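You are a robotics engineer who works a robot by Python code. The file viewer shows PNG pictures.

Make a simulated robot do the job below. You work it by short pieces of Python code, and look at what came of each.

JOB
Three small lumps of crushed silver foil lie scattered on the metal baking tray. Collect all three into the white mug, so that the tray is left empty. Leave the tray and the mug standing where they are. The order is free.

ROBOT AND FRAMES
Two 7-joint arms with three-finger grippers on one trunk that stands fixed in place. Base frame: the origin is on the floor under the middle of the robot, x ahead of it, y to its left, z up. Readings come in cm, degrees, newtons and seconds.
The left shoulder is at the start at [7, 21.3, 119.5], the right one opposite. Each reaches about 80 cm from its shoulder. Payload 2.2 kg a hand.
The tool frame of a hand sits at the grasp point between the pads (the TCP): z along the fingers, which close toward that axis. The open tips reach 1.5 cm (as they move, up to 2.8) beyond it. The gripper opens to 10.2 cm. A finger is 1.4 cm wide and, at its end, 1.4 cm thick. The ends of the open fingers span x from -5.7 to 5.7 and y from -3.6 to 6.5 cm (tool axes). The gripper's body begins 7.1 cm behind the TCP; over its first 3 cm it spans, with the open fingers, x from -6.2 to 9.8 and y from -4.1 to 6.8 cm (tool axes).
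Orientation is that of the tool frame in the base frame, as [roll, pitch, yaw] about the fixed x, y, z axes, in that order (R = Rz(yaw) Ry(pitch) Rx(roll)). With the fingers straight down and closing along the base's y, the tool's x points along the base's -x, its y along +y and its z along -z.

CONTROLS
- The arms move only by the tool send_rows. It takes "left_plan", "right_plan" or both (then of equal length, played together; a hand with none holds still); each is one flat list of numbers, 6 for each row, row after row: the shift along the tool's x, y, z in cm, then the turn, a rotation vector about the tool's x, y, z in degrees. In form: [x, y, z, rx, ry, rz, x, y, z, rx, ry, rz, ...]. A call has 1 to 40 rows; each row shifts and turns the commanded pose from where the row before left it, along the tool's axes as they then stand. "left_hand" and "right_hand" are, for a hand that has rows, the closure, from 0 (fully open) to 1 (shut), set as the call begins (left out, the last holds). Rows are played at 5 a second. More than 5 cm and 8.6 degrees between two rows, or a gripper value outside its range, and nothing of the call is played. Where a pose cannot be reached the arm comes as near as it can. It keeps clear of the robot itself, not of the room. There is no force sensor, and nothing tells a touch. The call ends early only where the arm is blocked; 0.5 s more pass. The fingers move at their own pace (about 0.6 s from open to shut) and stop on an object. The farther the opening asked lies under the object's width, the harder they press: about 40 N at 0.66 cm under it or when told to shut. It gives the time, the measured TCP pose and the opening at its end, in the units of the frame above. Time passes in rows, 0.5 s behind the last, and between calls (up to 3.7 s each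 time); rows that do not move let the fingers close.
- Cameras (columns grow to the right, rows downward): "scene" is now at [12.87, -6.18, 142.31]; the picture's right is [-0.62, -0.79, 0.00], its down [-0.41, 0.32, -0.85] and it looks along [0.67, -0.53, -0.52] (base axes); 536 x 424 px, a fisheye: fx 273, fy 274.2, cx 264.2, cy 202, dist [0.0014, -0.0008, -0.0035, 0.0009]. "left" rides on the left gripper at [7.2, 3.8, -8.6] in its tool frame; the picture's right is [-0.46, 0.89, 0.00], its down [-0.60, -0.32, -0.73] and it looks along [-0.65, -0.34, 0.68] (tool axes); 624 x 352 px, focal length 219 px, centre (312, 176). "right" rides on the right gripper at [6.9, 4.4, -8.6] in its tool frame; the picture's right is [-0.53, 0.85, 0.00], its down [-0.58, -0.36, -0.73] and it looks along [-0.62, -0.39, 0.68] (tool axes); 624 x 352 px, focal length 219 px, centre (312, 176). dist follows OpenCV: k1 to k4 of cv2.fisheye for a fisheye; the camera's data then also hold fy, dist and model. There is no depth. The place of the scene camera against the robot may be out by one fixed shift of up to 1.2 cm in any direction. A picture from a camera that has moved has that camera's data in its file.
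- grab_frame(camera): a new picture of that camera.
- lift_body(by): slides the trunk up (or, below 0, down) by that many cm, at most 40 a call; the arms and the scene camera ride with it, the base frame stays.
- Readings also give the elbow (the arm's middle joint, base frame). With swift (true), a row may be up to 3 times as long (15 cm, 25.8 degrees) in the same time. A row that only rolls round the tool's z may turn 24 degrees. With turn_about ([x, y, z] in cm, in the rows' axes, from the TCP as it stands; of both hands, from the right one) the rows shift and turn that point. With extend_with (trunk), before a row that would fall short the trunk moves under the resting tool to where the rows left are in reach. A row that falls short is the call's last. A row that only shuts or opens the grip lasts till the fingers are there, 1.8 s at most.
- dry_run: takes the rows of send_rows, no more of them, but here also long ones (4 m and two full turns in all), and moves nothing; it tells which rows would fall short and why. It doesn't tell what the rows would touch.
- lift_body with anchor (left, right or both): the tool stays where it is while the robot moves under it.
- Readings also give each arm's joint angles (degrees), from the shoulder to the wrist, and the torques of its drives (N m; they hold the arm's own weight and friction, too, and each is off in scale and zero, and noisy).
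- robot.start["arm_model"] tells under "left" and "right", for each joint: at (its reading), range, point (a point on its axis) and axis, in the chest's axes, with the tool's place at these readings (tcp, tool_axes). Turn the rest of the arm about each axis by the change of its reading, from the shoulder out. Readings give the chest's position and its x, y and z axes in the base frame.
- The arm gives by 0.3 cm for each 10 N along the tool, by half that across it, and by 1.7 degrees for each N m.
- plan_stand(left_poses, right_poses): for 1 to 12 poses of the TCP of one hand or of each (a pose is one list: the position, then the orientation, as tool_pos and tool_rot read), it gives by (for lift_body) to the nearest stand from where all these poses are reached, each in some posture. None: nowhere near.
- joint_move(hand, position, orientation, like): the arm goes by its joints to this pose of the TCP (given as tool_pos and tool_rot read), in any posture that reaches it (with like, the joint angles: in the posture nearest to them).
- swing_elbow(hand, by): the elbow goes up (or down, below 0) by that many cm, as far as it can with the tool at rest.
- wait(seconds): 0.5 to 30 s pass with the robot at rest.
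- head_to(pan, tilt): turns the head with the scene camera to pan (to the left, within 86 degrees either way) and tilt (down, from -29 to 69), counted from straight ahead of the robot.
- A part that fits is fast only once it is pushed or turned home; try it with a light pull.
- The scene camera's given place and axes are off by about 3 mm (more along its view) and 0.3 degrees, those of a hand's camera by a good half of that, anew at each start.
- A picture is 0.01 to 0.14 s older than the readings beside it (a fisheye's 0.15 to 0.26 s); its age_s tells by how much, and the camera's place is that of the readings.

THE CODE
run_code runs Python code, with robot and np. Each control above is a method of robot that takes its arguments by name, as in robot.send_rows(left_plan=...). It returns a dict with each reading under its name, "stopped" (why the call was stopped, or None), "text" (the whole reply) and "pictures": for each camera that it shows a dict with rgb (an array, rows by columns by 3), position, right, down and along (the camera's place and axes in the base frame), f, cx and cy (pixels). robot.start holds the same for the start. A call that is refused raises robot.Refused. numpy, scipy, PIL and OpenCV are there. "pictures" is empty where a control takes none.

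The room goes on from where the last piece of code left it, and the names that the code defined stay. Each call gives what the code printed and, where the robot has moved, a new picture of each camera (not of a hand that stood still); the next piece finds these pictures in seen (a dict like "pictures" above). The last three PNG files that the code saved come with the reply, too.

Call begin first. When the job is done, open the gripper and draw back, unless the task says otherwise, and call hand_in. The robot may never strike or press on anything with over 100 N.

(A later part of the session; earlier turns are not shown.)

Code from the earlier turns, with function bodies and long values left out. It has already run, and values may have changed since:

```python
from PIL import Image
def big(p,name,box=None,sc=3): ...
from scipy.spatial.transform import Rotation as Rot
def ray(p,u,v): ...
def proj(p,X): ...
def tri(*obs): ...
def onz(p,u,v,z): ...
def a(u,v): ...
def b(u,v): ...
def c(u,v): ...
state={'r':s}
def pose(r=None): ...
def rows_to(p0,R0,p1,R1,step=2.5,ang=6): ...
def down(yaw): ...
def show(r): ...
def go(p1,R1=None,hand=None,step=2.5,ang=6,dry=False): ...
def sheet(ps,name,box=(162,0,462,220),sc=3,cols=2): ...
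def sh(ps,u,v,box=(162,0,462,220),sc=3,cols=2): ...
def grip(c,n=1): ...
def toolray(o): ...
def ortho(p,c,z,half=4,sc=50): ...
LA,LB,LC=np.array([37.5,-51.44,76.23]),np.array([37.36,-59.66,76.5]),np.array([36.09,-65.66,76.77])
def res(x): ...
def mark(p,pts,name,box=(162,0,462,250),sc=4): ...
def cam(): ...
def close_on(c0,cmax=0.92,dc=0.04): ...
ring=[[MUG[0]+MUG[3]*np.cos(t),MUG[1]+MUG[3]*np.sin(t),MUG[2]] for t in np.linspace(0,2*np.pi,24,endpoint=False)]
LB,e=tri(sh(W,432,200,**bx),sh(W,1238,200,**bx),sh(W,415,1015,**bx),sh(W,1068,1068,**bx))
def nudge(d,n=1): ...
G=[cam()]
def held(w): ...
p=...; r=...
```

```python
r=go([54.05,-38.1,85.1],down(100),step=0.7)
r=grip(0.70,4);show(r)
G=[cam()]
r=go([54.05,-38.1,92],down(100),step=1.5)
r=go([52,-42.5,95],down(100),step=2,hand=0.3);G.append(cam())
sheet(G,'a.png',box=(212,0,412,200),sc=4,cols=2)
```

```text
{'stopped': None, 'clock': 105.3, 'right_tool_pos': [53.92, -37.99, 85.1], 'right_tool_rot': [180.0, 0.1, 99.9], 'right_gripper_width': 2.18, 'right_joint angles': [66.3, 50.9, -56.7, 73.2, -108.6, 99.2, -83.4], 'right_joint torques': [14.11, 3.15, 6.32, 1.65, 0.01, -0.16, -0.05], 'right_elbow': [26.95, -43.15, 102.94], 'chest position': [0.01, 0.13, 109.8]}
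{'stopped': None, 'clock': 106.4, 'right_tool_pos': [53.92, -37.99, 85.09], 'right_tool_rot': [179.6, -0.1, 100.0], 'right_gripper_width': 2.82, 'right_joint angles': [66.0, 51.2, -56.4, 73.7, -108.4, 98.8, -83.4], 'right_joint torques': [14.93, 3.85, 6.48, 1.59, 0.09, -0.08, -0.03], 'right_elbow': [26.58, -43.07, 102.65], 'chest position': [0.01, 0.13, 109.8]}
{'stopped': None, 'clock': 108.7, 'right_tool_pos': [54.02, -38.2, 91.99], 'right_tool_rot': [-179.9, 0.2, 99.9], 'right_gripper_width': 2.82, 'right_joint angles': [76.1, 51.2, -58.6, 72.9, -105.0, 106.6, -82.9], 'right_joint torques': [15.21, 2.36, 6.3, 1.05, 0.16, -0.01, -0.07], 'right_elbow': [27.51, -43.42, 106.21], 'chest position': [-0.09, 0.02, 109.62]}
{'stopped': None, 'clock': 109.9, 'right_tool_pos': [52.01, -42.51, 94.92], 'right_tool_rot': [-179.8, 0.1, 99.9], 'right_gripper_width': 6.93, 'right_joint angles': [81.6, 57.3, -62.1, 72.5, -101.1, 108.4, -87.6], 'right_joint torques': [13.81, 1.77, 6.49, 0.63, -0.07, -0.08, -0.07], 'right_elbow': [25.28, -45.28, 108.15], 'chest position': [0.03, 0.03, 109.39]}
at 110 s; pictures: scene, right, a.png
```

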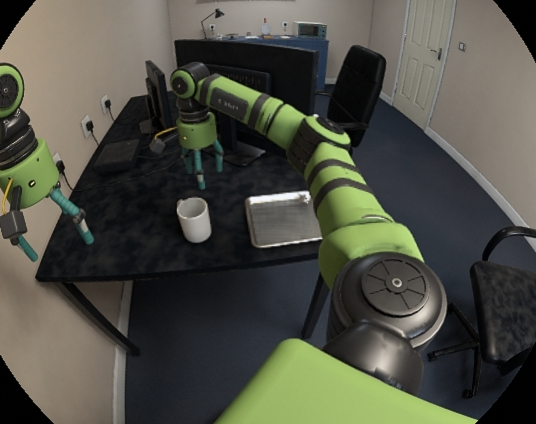

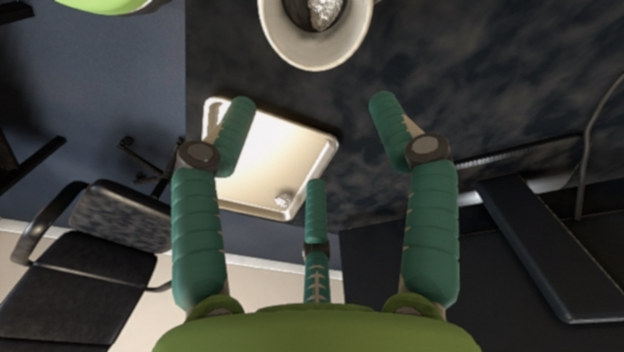

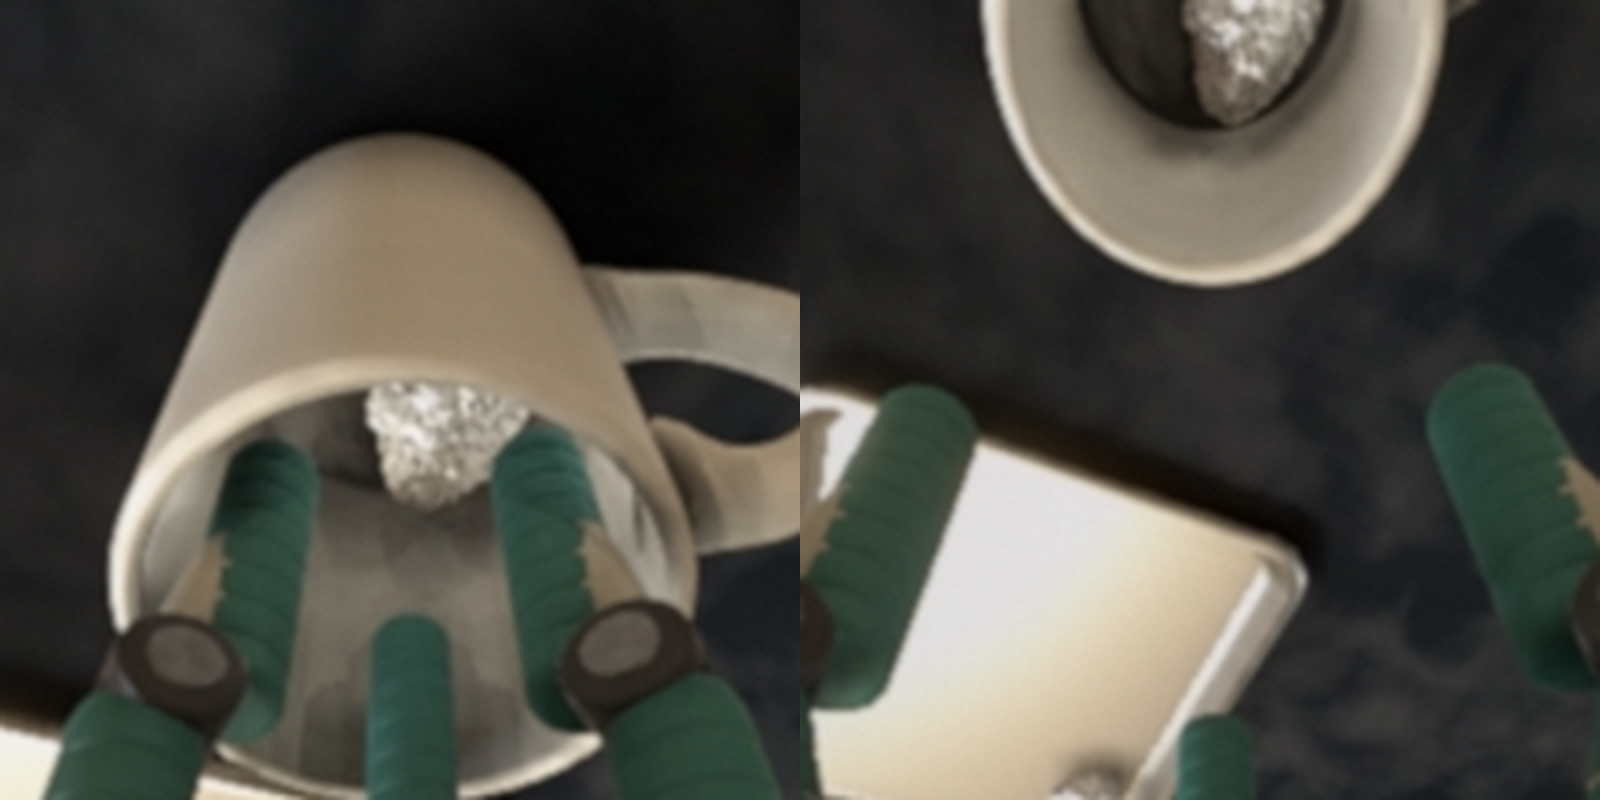

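```python
camT=np.array([6.9,4.4,-8.6]);camR=np.array([-0.5344,0.8453,0])
def look_pose(yaw,tilt,C):
    best=None
    for sg in (1,-1):
        R_=down(yaw)*Rot.from_rotvec(camR*np.radians(sg*tilt))
        al=R_.apply([-0.62,-0.39,0.68])
        if best is None or al[2]<best[0]:best=(al[2],R_)
    R_=best[1];return np.array(C)-R_.apply(camT),R_
pl,Rl=look_pose(125,20,[54,-38,102]);print(pl,Rl.as_euler('xyz',degrees=True))
go(pl,Rl,dry=True)
```

```text
[ 54.19166054 -42.74458027  91.11964043] [168.99302437 -16.80461731 126.63073051]
every row is in reach
at 110 s; pictures: scene
```

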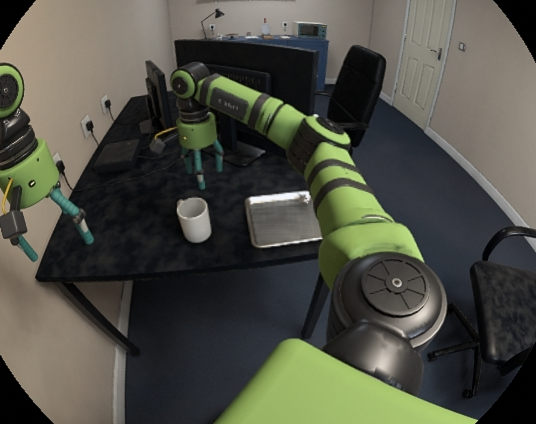

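```python
pl,Rl=look_pose(125,20,[54,-38,104])
r=go(pl,Rl,step=2,ang=5)
big(cam(),'a.png',(232,0,392,160),5)
```

```text
{'stopped': None, 'clock': 111.8, 'right_tool_pos': [54.36, -42.59, 93.34], 'right_tool_rot': [168.7, -17.0, 126.9], 'right_gripper_width': 6.93, 'right_joint angles': [81.5, 50.6, -58.5, 45.6, -91.0, 106.7, -128.9], 'right_joint torques': [15.39, 1.65, 5.2, 2.05, 0.56, 0.07, 0.04], 'right_elbow': [28.14, -43.31, 107.87], 'chest position': [0.04, 0.03, 109.39]}
at 112 s; pictures: scene, right, a.png
```

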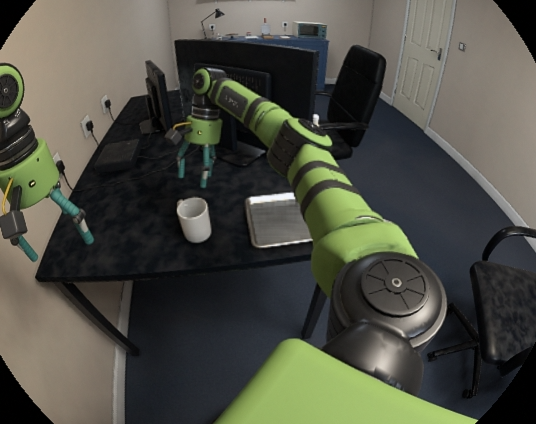

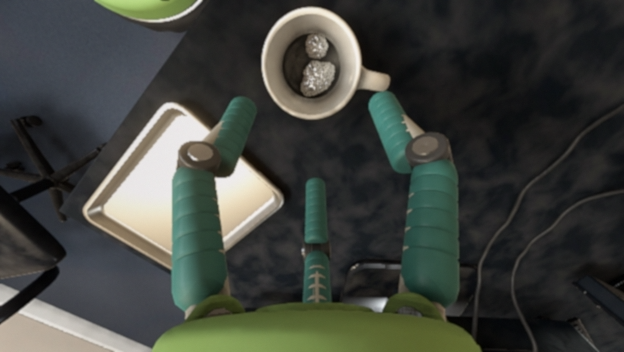

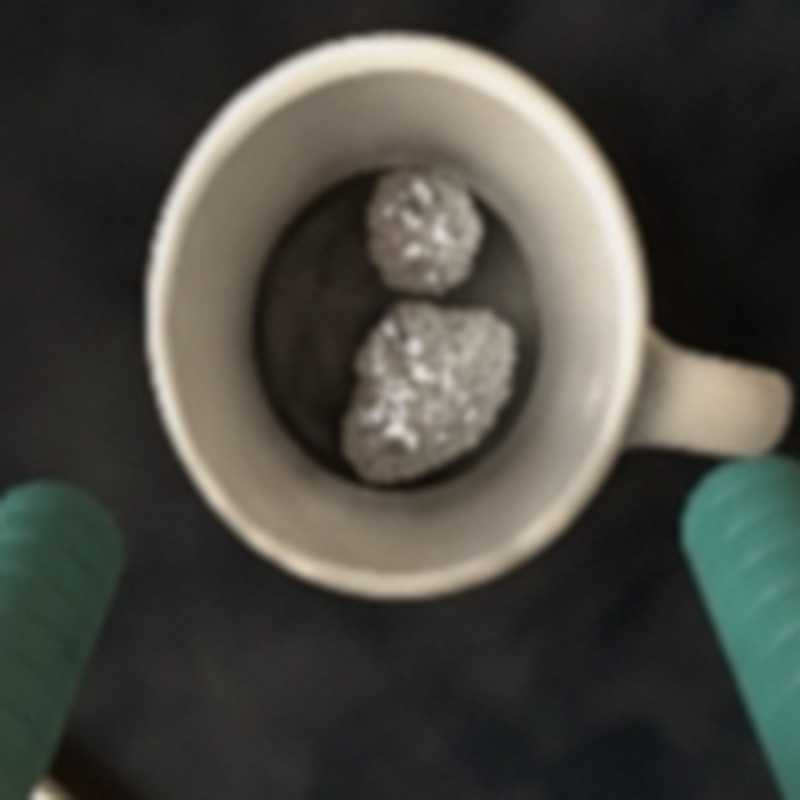

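```python
r=go([45,-52,95],down(125),step=2.5,ang=5)
r=go([36.1,-65.7,90],down(125),step=2.5)
W=[]
r=go([36.1,-65.7,84],down(140),step=1.5);W.append(cam())
r=go([36.1,-65.7,84],down(107));W.append(cam())
r=go([36.1,-65.7,84],down(75));W.append(cam())
r=go([36.1,-65.7,84],down(40));W.append(cam())
sheet(W,'a.png',box=(212,30,412,230),sc=4,cols=2)
LC=np.array([36.1,-65.75,76.7])
Image.fromarray(np.hstack([ortho(p,LC,LC[2],4,55) for p in W])).save('b.png')
```

```text
{'stopped': None, 'clock': 113.5, 'right_tool_pos': [45.02, -51.91, 94.88], 'right_tool_rot': [-179.9, -0.1, 125.3], 'right_gripper_width': 6.93, 'right_joint angles': [78.0, 73.2, -60.0, 76.2, -98.0, 107.1, -124.4], 'right_joint torques': [11.06, 2.57, 6.5, 0.62, -0.02, 0.02, -0.1], 'right_elbow': [18.04, -49.68, 108.48], 'chest position': [0.06, 0.04, 109.39]}
{'stopped': None, 'clock': 115.5, 'right_tool_pos': [35.96, -65.81, 90.08], 'right_tool_rot': [180.0, 0.2, 124.9], 'right_gripper_width': 6.93, 'right_joint angles': [68.9, 85.5, -61.7, 60.5, -95.1, 95.3, -150.5], 'right_joint torques': [6.52, 6.49, 5.89, 0.54, -0.04, -0.15, 0.06], 'right_elbow': [11.79, -51.05, 108.97], 'chest position': [0.04, 0.04, 109.39]}
{'stopped': None, 'clock': 117.0, 'right_tool_pos': [36.03, -65.64, 83.83], 'right_tool_rot': [-179.8, 0.1, 139.6], 'right_gripper_width': 6.93, 'right_joint angles': [60.9, 84.8, -65.9, 60.0, -90.0, 84.4, -165.0], 'right_joint torques': [7.63, 7.72, 6.6, -0.5, -0.02, 0.09, -0.07], 'right_elbow': [12.24, -51.06, 108.17], 'chest position': [0.03, 0.02, 109.39]}
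{'stopped': None, 'clock': 118.7, 'right_tool_pos': [36.23, -65.7, 84.05], 'right_tool_rot': [179.9, -0.1, 107.1], 'right_gripper_width': 6.93, 'right_joint angles': [60.5, 84.3, -64.6, 59.0, -90.2, 85.3, -132.9], 'right_joint torques': [7.1, 8.7, 6.36, -0.01, 0.13, 0.0, 0.0], 'right_elbow': [12.3, -51.15, 108.06], 'chest position': [0.03, 0.03, 109.39]}
{'stopped': None, 'clock': 120.4, 'right_tool_pos': [36.2, -65.61, 84.1], 'right_tool_rot': [179.9, -0.2, 75.0], 'right_gripper_width': 6.93, 'right_joint angles': [60.0, 84.6, -65.3, 59.5, -89.5, 84.1, -100.8], 'right_joint torques': [6.77, 8.87, 6.22, -0.17, 0.08, -0.14, -0.01], 'right_elbow': [12.4, -50.98, 108.2], 'chest position': [-0.01, 0.04, 109.89]}
{'stopped': None, 'clock': 122.2, 'right_tool_pos': [35.93, -65.74, 83.81], 'right_tool_rot': [-180.0, 0.2, 40.2], 'right_gripper_width': 6.93, 'right_joint angles': [59.1, 84.3, -64.4, 58.9, -89.9, 84.2, -66.3], 'right_joint torques': [7.69, 8.62, 6.5, -0.41, -0.05, 0.01, 0.02], 'right_elbow': [12.33, -50.81, 107.91], 'chest position': [-0.01, 0.04, 109.9]}
at 122 s; pictures: scene, right, a.png, b.png
```

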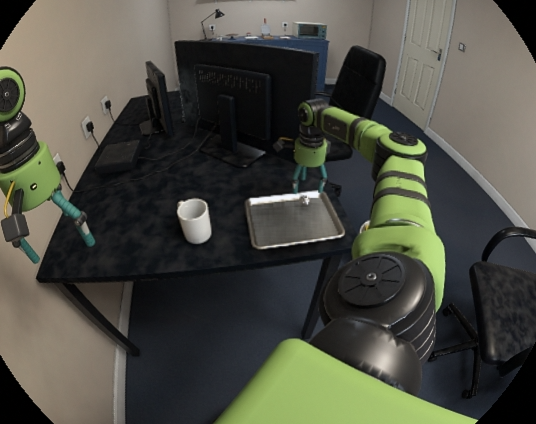

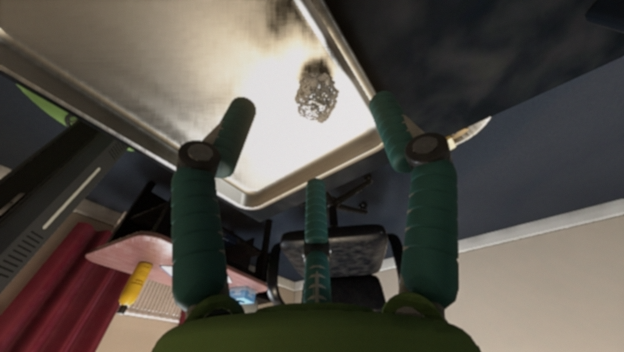

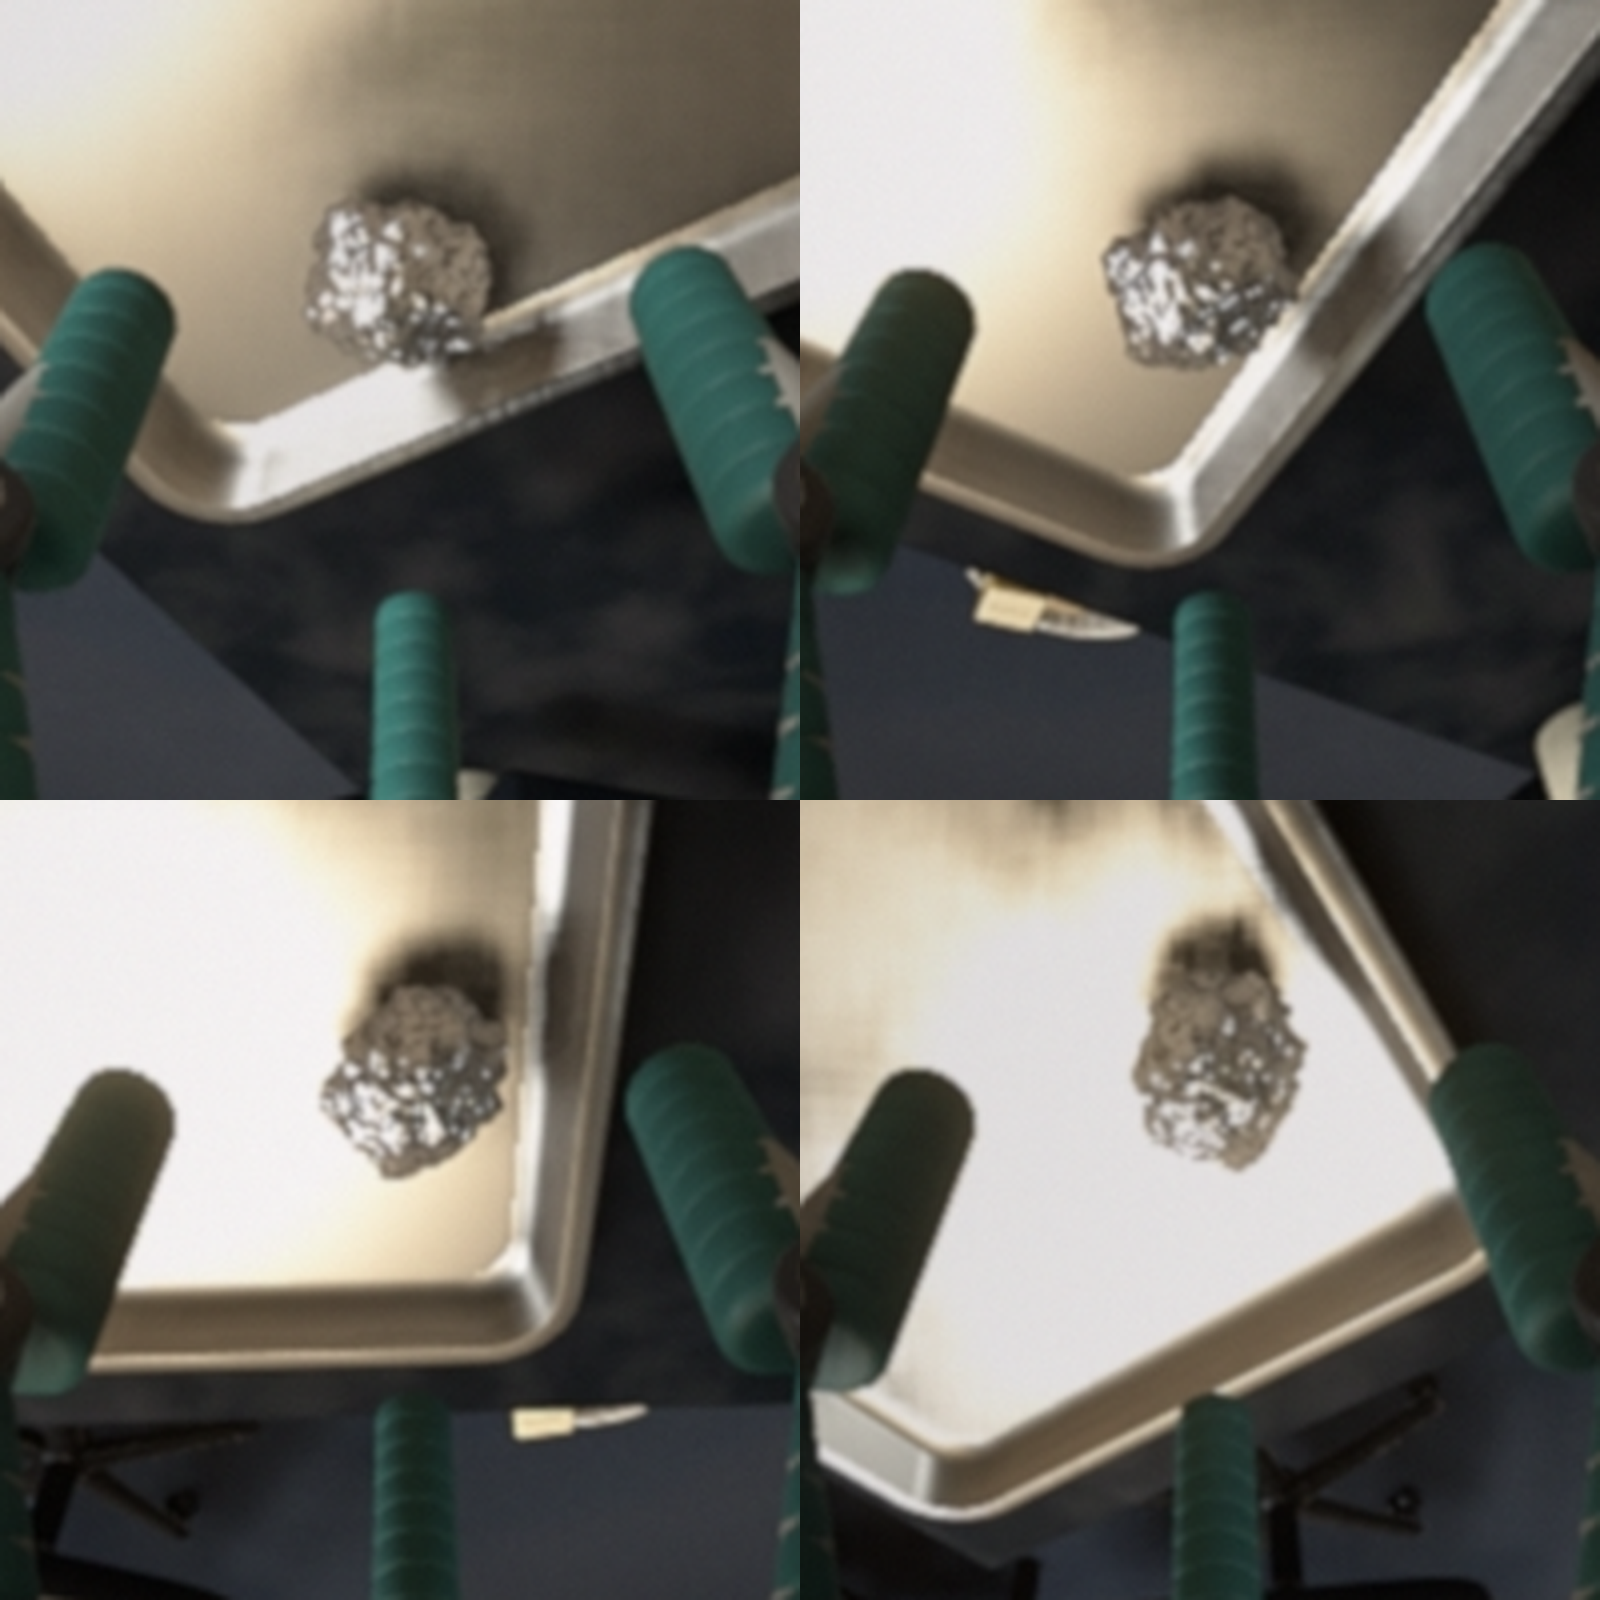

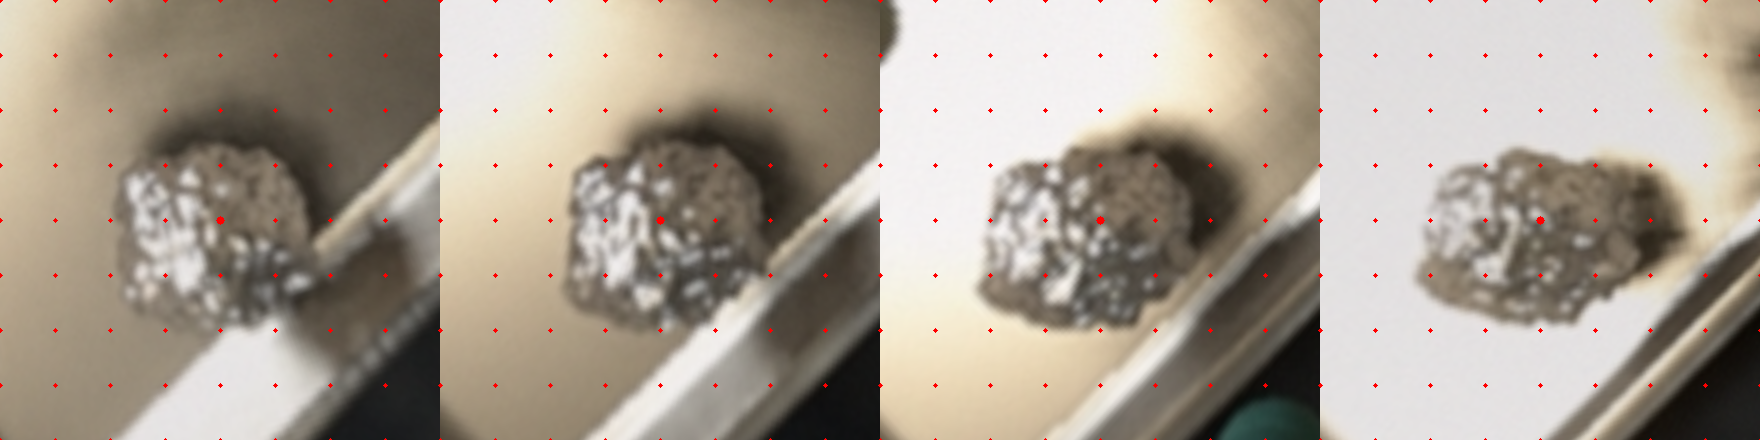

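```python
r=go([35.93,-65.87,84],down(107.5),hand=0.53)
r=go([35.93,-65.87,81],down(107.5),step=1.0)
r=go([35.93,-65.87,79.8],down(107.5),step=0.5)
p=cam();mark(p,[LC],'a.png',box=(232,60,392,220),sc=6)
```

```text
{'stopped': None, 'clock': 125.0, 'right_tool_pos': [35.87, -65.92, 84.21], 'right_tool_rot': [-180.0, 0.3, 107.7], 'right_gripper_width': 4.57, 'right_joint angles': [57.7, 84.7, -62.4, 59.5, -90.2, 84.5, -133.6], 'right_joint torques': [6.79, 9.38, 6.46, -0.37, 0.03, -0.06, -0.06], 'right_elbow': [12.18, -50.99, 108.27], 'chest position': [-0.01, 0.04, 109.9]}
{'stopped': None, 'clock': 126.4, 'right_tool_pos': [35.85, -65.76, 80.81], 'right_tool_rot': [-180.0, -0.3, 107.2], 'right_gripper_width': 4.57, 'right_joint angles': [54.1, 82.8, -63.9, 56.9, -88.2, 79.9, -134.2], 'right_joint torques': [7.25, 10.17, 5.98, -0.23, 0.19, -0.13, -0.06], 'right_elbow': [12.85, -51.1, 106.98], 'chest position': [-0.01, 0.05, 109.9]}
{'stopped': None, 'clock': 127.5, 'right_tool_pos': [36.09, -66.06, 79.86], 'right_tool_rot': [180.0, -0.1, 107.6], 'right_gripper_width': 4.57, 'right_joint angles': [53.2, 81.7, -64.3, 55.4, -88.0, 78.3, -135.4], 'right_joint torques': [7.88, 10.03, 6.07, -0.72, -0.01, 0.04, -0.07], 'right_elbow': [13.51, -50.67, 106.81], 'chest position': [-0.03, 0.05, 109.9]}
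at 128 s; pictures: scene, right, a.png
```

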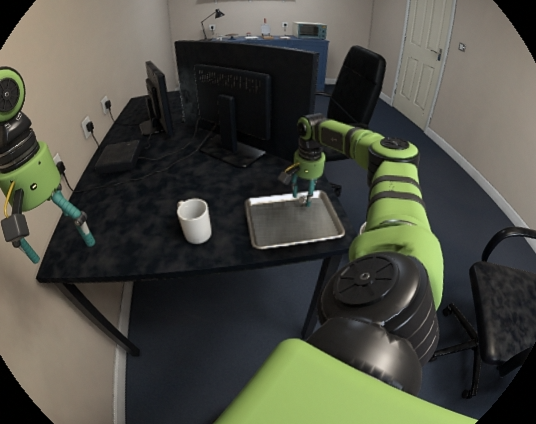

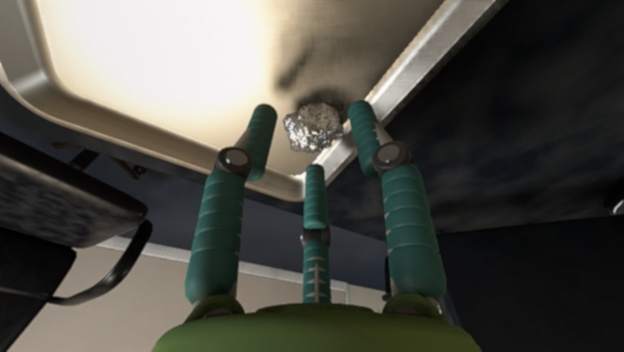

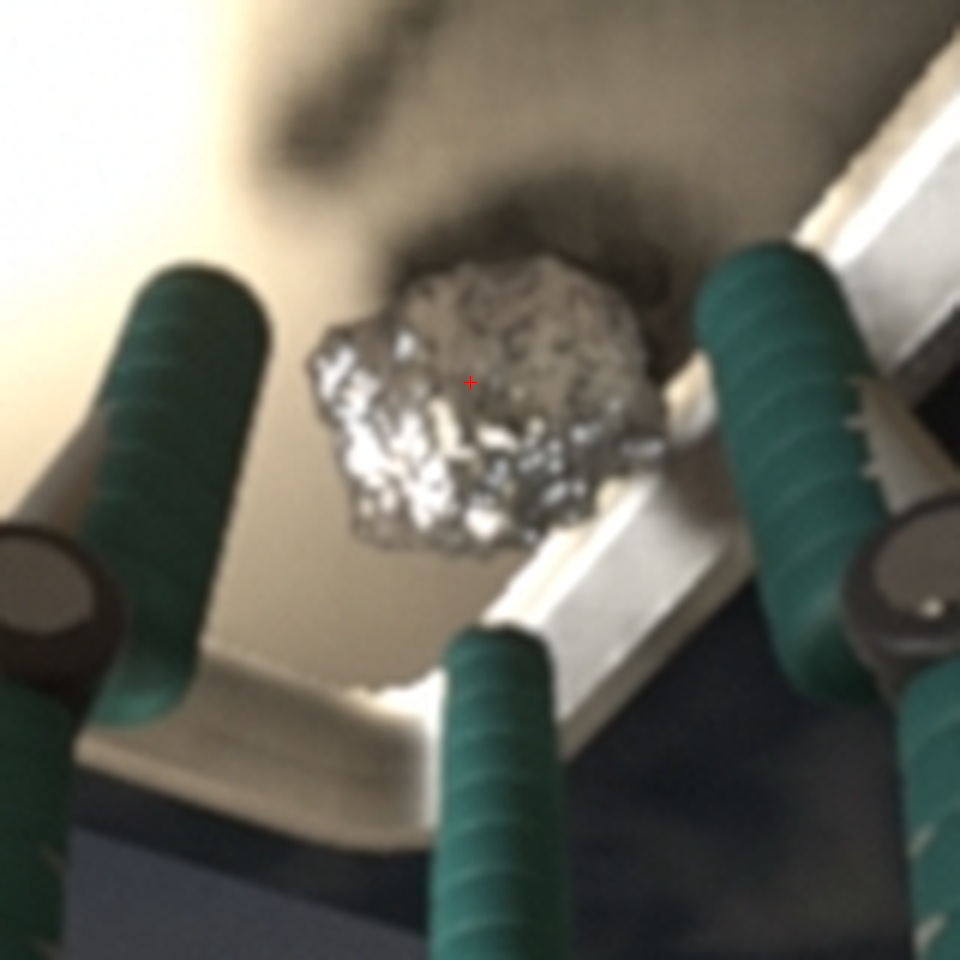

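```python
r=nudge([-0.1,0.1,-0.5],2)
for i in range(6):
    z=state['r']['right_tool_pos'][2]
    if z<78.33 or state['r']['right_joint torques'][2]<5.2:break
    r=nudge([0,0,-min(0.3,z-78.22)])
p=cam();mark(p,[LC],'a.png',box=(232,60,392,220),sc=6)
```

```text
None [36.1, -65.78, 79.37] [180.0, 0.1, 107.7] 4.57 [7.06, 10.38, 5.68, -0.5, 0.12, -0.14, 0.02]
None [36.16, -65.75, 79.2] [180.0, 0.1, 107.7] 4.57 [7.11, 9.47, 5.62, -1.03, 0.11, -0.13, -0.07]
None [36.07, -65.89, 78.82] [180.0, 0.1, 107.7] 4.57 [7.1, 9.59, 5.84, -0.97, 0.12, -0.14, -0.03]
None [36.04, -65.9, 78.59] [-179.9, 0.1, 107.7] 4.57 [7.14, 9.69, 5.56, -1.0, 0.08, -0.08, -0.07]
None [36.02, -65.86, 78.31] [180.0, 0.1, 107.7] 4.57 [7.11, 9.72, 5.57, -1.09, 0.14, -0.13, -0.08]
at 131 s; pictures: scene, right, a.png
```

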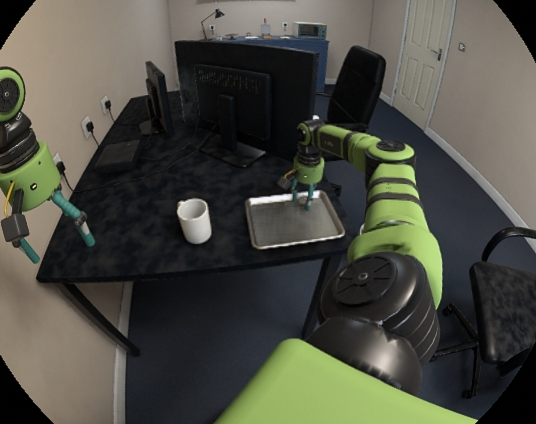

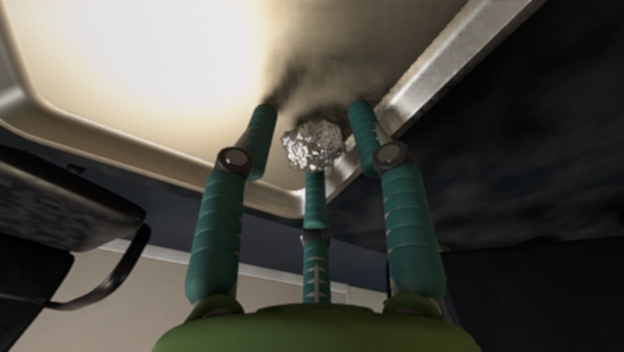

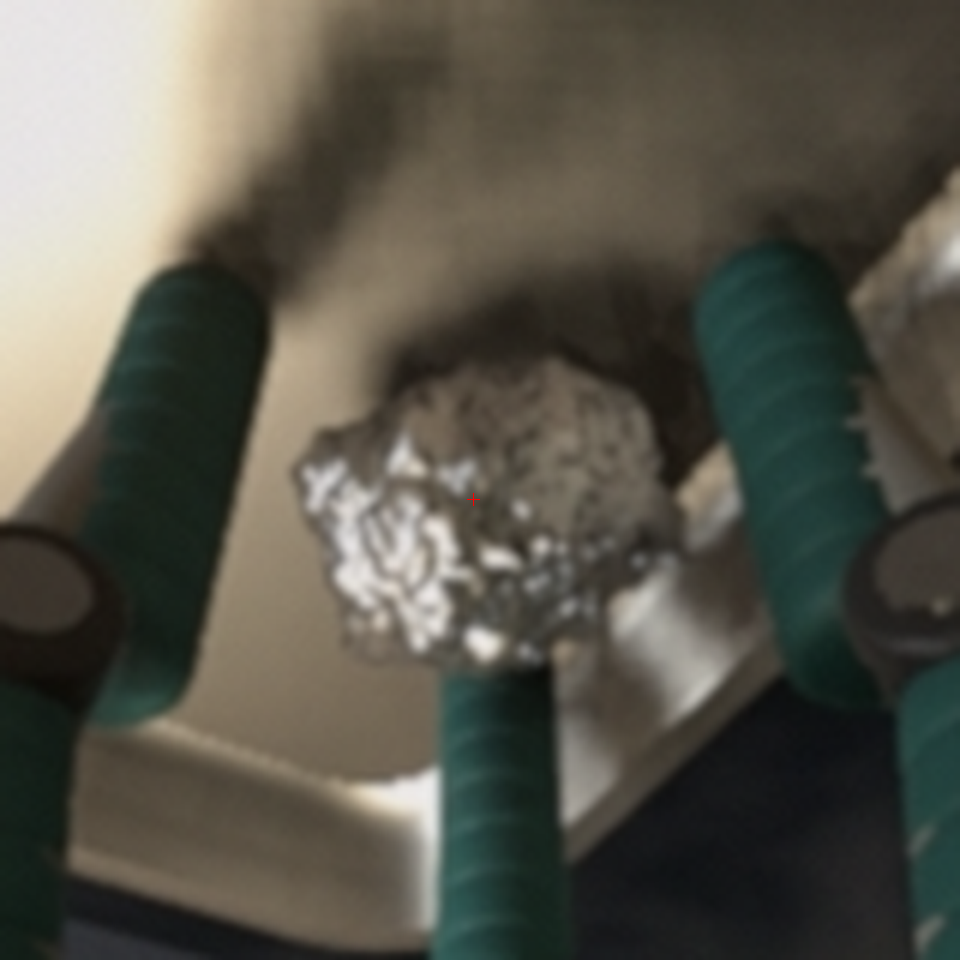

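```python
r=nudge([0,0,-0.08])
for c_ in (0.60,0.64,0.68,0.72,0.76):
    r=grip(c_,2);w=r['right_gripper_width'];print(c_,w,r['right_tool_pos'],r['right_joint torques'][:3])
    if w-(10*(1-c_)-0.12)>0.17:break
G=[cam()]
r=nudge([-0.1,0.1,1.5],3);G.append(cam())
r=robot.wait(seconds=2);print(r['right_gripper_width']);G.append(cam())
sheet(G,'a.png',box=(252,80,372,200),sc=5,cols=3)
```

```text
None [36.1, -65.7, 78.23] [180.0, 0.1, 107.7] 4.57 [7.17, 10.87, 5.45, -0.75, 0.14, -0.16, 0.04]
0.6 3.83 [36.08, -65.7, 78.23] [7.88, 10.42, 6.01]
0.64 3.45 [36.09, -65.7, 78.23] [7.47, 10.52, 5.65]
0.68 3.24 [36.09, -65.71, 78.21] [6.79, 9.75, 5.5]
0.72 3.17 [36.08, -65.69, 78.21] [7.31, 10.32, 5.73]
None [36.04, -65.86, 79.79] [180.0, 0.2, 107.7] 3.17 [7.96, 9.67, 6.18, -1.02, 0.01, 0.07, -0.04]
3.17
at 138 s; pictures: scene, right, a.png
```

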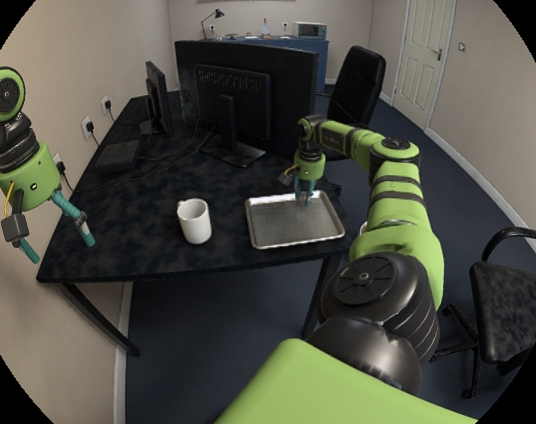

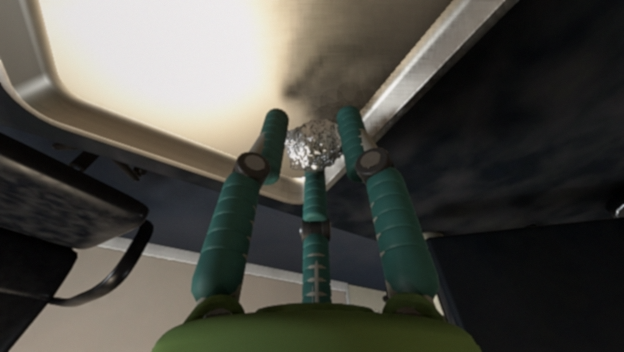

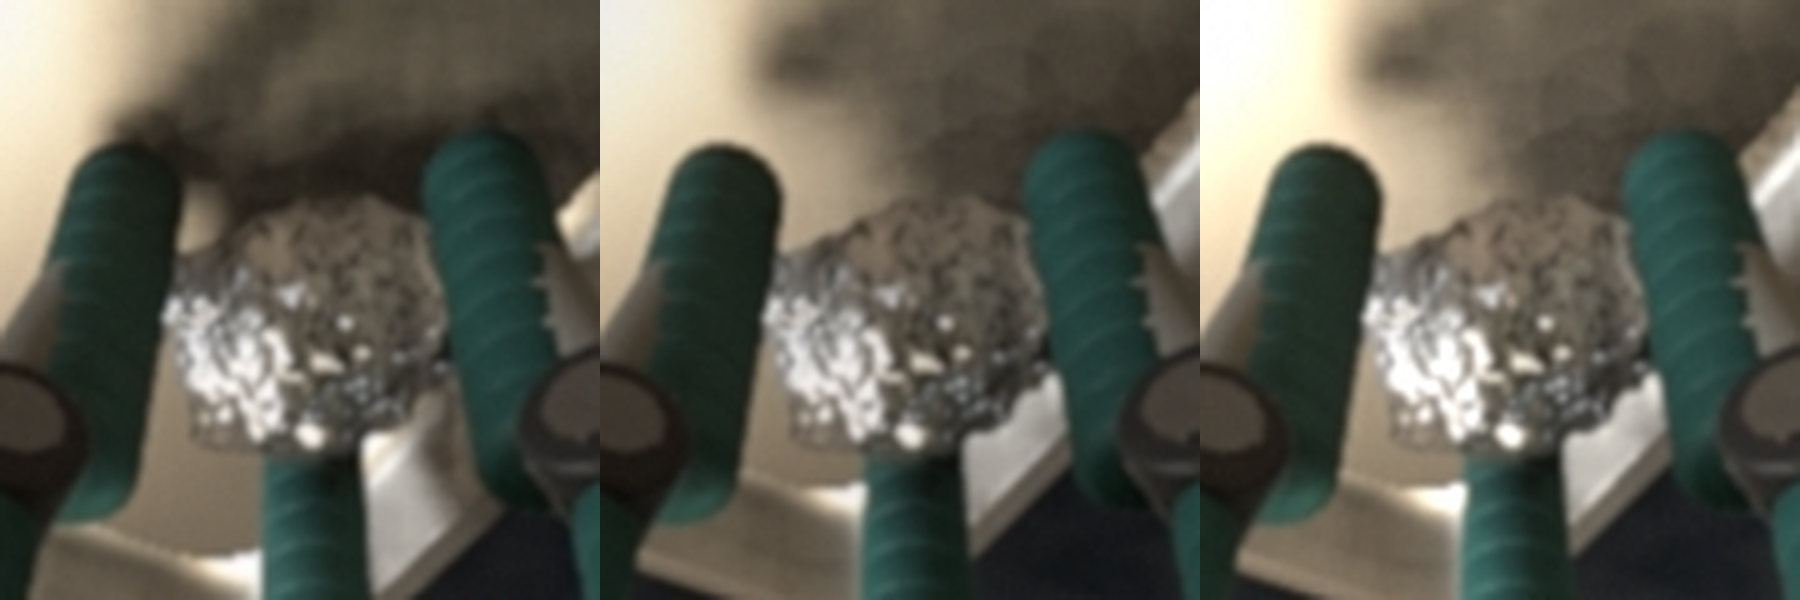

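```python
r=go([36,-63,84],step=1.0)
if held(3.17): r=go([42,-52,90.5],down(100),step=1.8)
if held(3.17): r=go([54.05,-38.07,90.5],down(100),step=2.0)
if held(3.17):
    r=go([54.05,-38.07,88],down(100),step=1.0)
    p=cam();mark(p,ring,'a.png',sc=3)
```

```text
{'stopped': None, 'clock': 139.6, 'right_tool_pos': [35.69, -63.02, 83.87], 'right_tool_rot': [180.0, 0.1, 107.6], 'right_gripper_width': 3.17, 'right_joint angles': [54.0, 88.3, -62.1, 70.1, -88.3, 82.0, -126.1], 'right_joint torques': [7.31, 8.94, 7.08, -0.79, 0.1, 0.05, 0.0], 'right_elbow': [10.58, -51.48, 109.04], 'chest position': [-0.02, 0.06, 109.9]}
{'stopped': None, 'clock': 141.6, 'right_tool_pos': [42.08, -51.97, 90.53], 'right_tool_rot': [-179.8, 0.1, 100.2], 'right_gripper_width': 3.17, 'right_joint angles': [63.1, 80.1, -55.6, 84.9, -95.3, 97.6, -97.1], 'right_joint torques': [9.41, 6.34, 7.62, 0.54, 0.15, 0.0, 0.04], 'right_elbow': [14.08, -50.48, 108.19], 'chest position': [-0.01, 0.05, 110.48]}
{'stopped': None, 'clock': 144.2, 'right_tool_pos': [54.08, -38.24, 90.64], 'right_tool_rot': [179.7, -0.1, 99.7], 'right_gripper_width': 3.17, 'right_joint angles': [74.0, 51.5, -57.9, 73.1, -105.4, 105.0, -83.0], 'right_joint torques': [14.44, 3.11, 6.6, 1.86, 0.08, -0.17, -0.05], 'right_elbow': [27.08, -43.49, 105.32], 'chest position': [0.01, -0.03, 109.51]}
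{'stopped': None, 'clock': 145.3, 'right_tool_pos': [54.17, -37.9, 87.92], 'right_tool_rot': [-179.8, 0.1, 100.2], 'right_gripper_width': 3.17, 'right_joint angles': [71.2, 51.2, -58.8, 73.1, -106.2, 102.0, -83.2], 'right_joint torques': [14.29, 3.12, 6.94, 1.75, 0.09, -0.15, 0.0], 'right_elbow': [27.04, -43.34, 104.18], 'chest position': [0.03, -0.02, 109.51]}
at 145 s; pictures: scene, right, a.png
```

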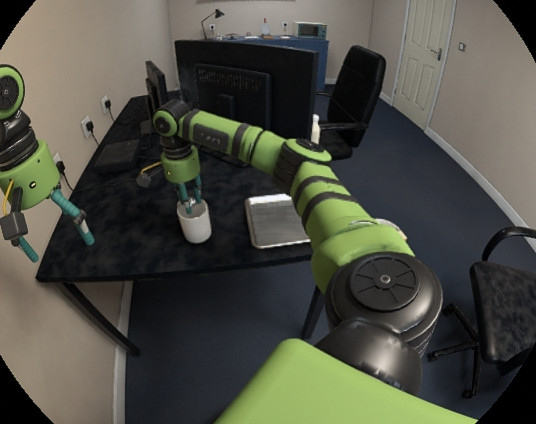

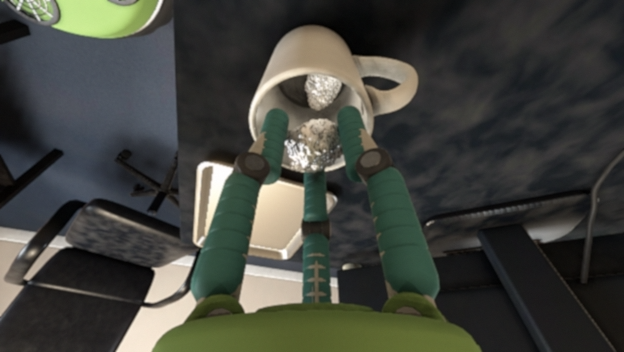

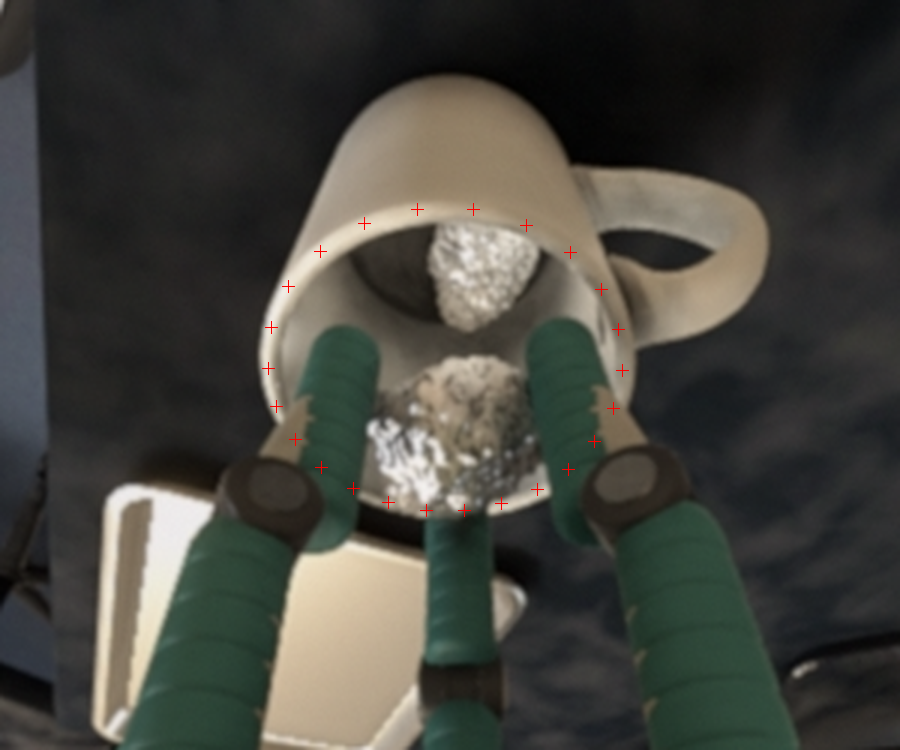

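```python
r=go([54.08,-38.05,85.7],down(100),step=0.7)
r=grip(0.62,4);show(r)
p=cam();mark(p,ring,'a.png',sc=3)
```

```text
{'stopped': None, 'clock': 146.6, 'right_tool_pos': [53.98, -38.02, 85.63], 'right_tool_rot': [-179.9, -0.2, 100.1], 'right_gripper_width': 3.17, 'right_joint angles': [68.7, 51.5, -59.3, 73.1, -106.6, 99.1, -83.3], 'right_joint torques': [14.23, 2.71, 6.5, 1.27, -0.02, -0.17, -0.03], 'right_elbow': [26.75, -43.56, 103.36], 'chest position': [0.02, -0.02, 109.51]}
{'stopped': None, 'clock': 148.0, 'right_tool_pos': [53.99, -38.01, 85.62], 'right_tool_rot': [-179.9, 0.0, 99.6], 'right_gripper_width': 3.62, 'right_joint angles': [68.7, 51.5, -59.2, 73.1, -106.6, 99.1, -82.8], 'right_joint torques': [14.64, 3.21, 6.76, 1.54, 0.04, -0.04, -0.02], 'right_elbow': [26.75, -43.56, 103.36], 'chest position': [0.02, -0.02, 109.51]}
at 148 s; pictures: scene, right, a.png
```

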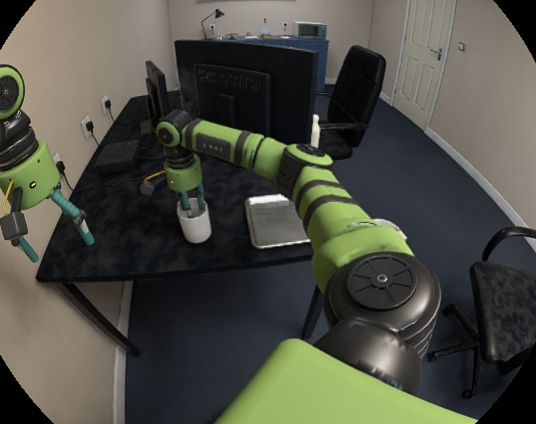

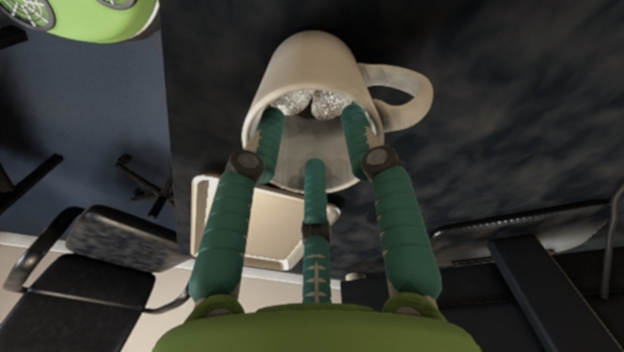

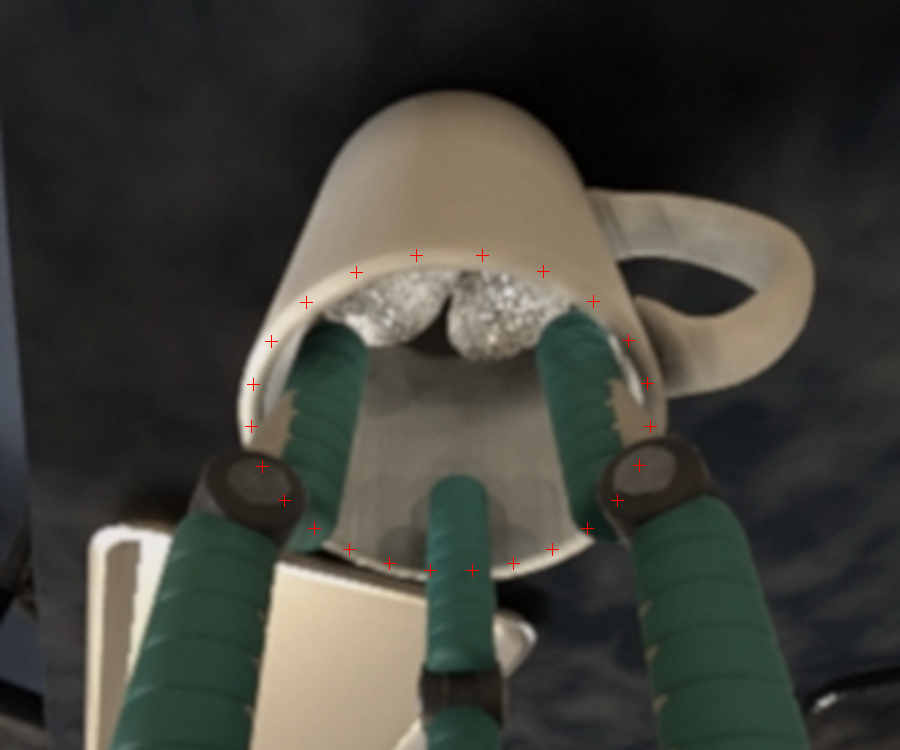

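```python
r=go([54.05,-38.05,94],down(100),step=1.5,hand=0.66)
r=go(pl,Rl,step=2,ang=5,hand=0.0)
big(cam(),'a.png',(232,0,392,160),5)
r=go([34,-42,103],down(140),step=2.5,ang=5)
pe=cam();big(pe,'b.png',(112,0,512,230),3)
```

```text
{'stopped': None, 'clock': 149.8, 'right_tool_pos': [54.12, -38.2, 93.94], 'right_tool_rot': [179.6, -0.2, 100.2], 'right_gripper_width': 3.24, 'right_joint angles': [81.6, 51.8, -63.0, 72.0, -101.5, 107.2, -83.0], 'right_joint torques': [14.38, 1.6, 6.91, 1.25, 0.02, -0.11, -0.09], 'right_elbow': [27.71, -43.41, 107.22], 'chest position': [-0.07, -0.02, 109.24]}
{'stopped': None, 'clock': 151.8, 'right_tool_pos': [54.18, -42.68, 93.22], 'right_tool_rot': [169.1, -17.2, 127.0], 'right_gripper_width': 9.92, 'right_joint angles': [82.1, 50.1, -58.8, 44.7, -91.3, 107.3, -129.1], 'right_joint torques': [15.56, 1.1, 4.58, 1.72, 0.41, 0.14, -0.04], 'right_elbow': [28.19, -43.05, 107.77], 'chest position': [-0.06, 0.0, 109.24]}
{'stopped': None, 'clock': 154.9, 'right_tool_pos': [33.82, -41.88, 103.07], 'right_tool_rot': [179.8, 0.0, 139.6], 'right_gripper_width': 9.92, 'right_joint angles': [104.1, 87.9, -76.0, 113.5, -77.5, 115.1, -111.0], 'right_joint torques': [6.18, -2.55, 6.37, -0.76, -0.03, -0.13, -0.09], 'right_elbow': [10.5, -51.51, 111.82], 'chest position': [-0.04, 0.07, 110.18]}
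at 155 s; pictures: scene, right, a.png, b.png
```

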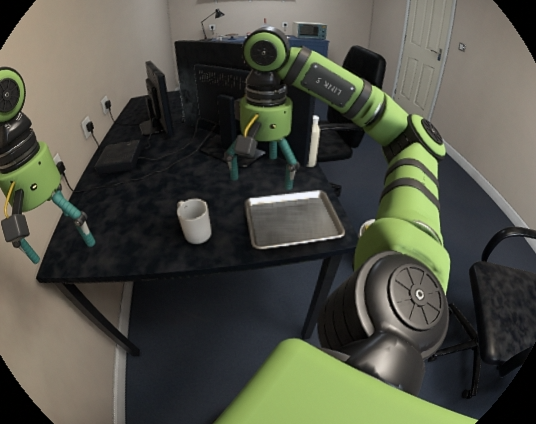

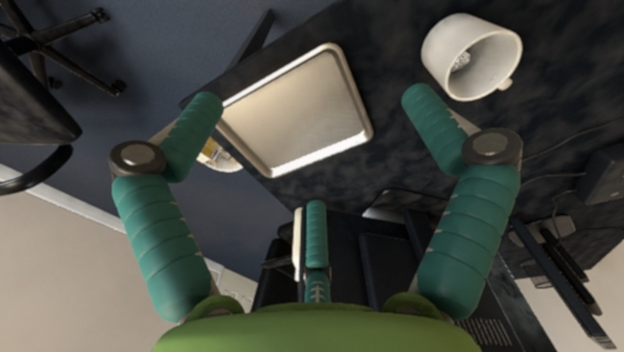

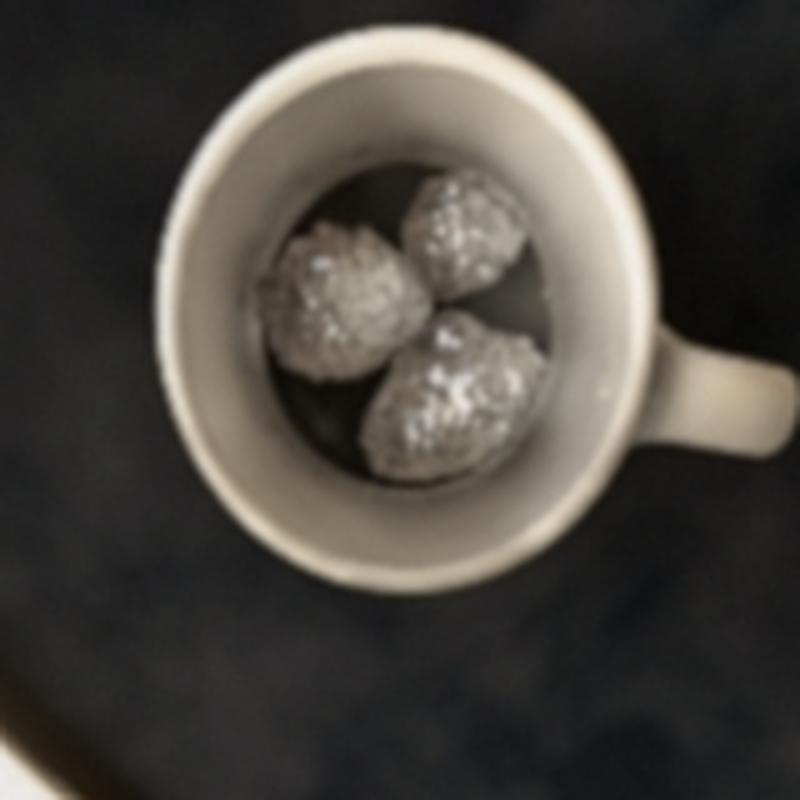

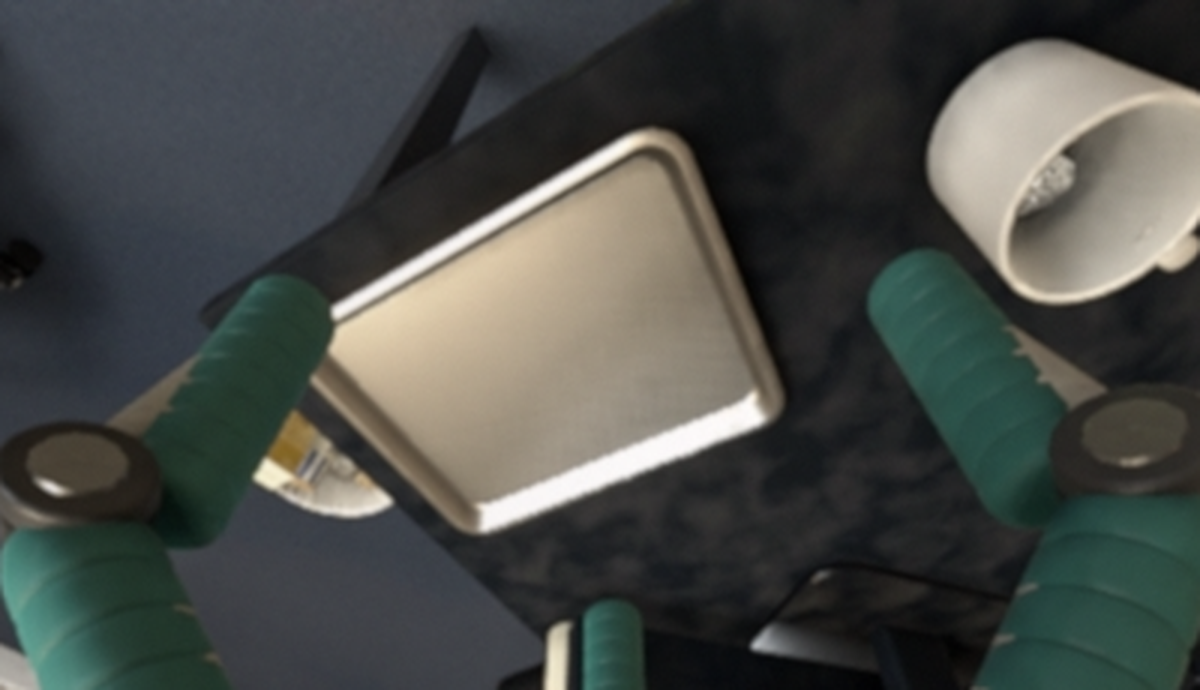

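Request:
hand_in()

```text
Handed in.
```

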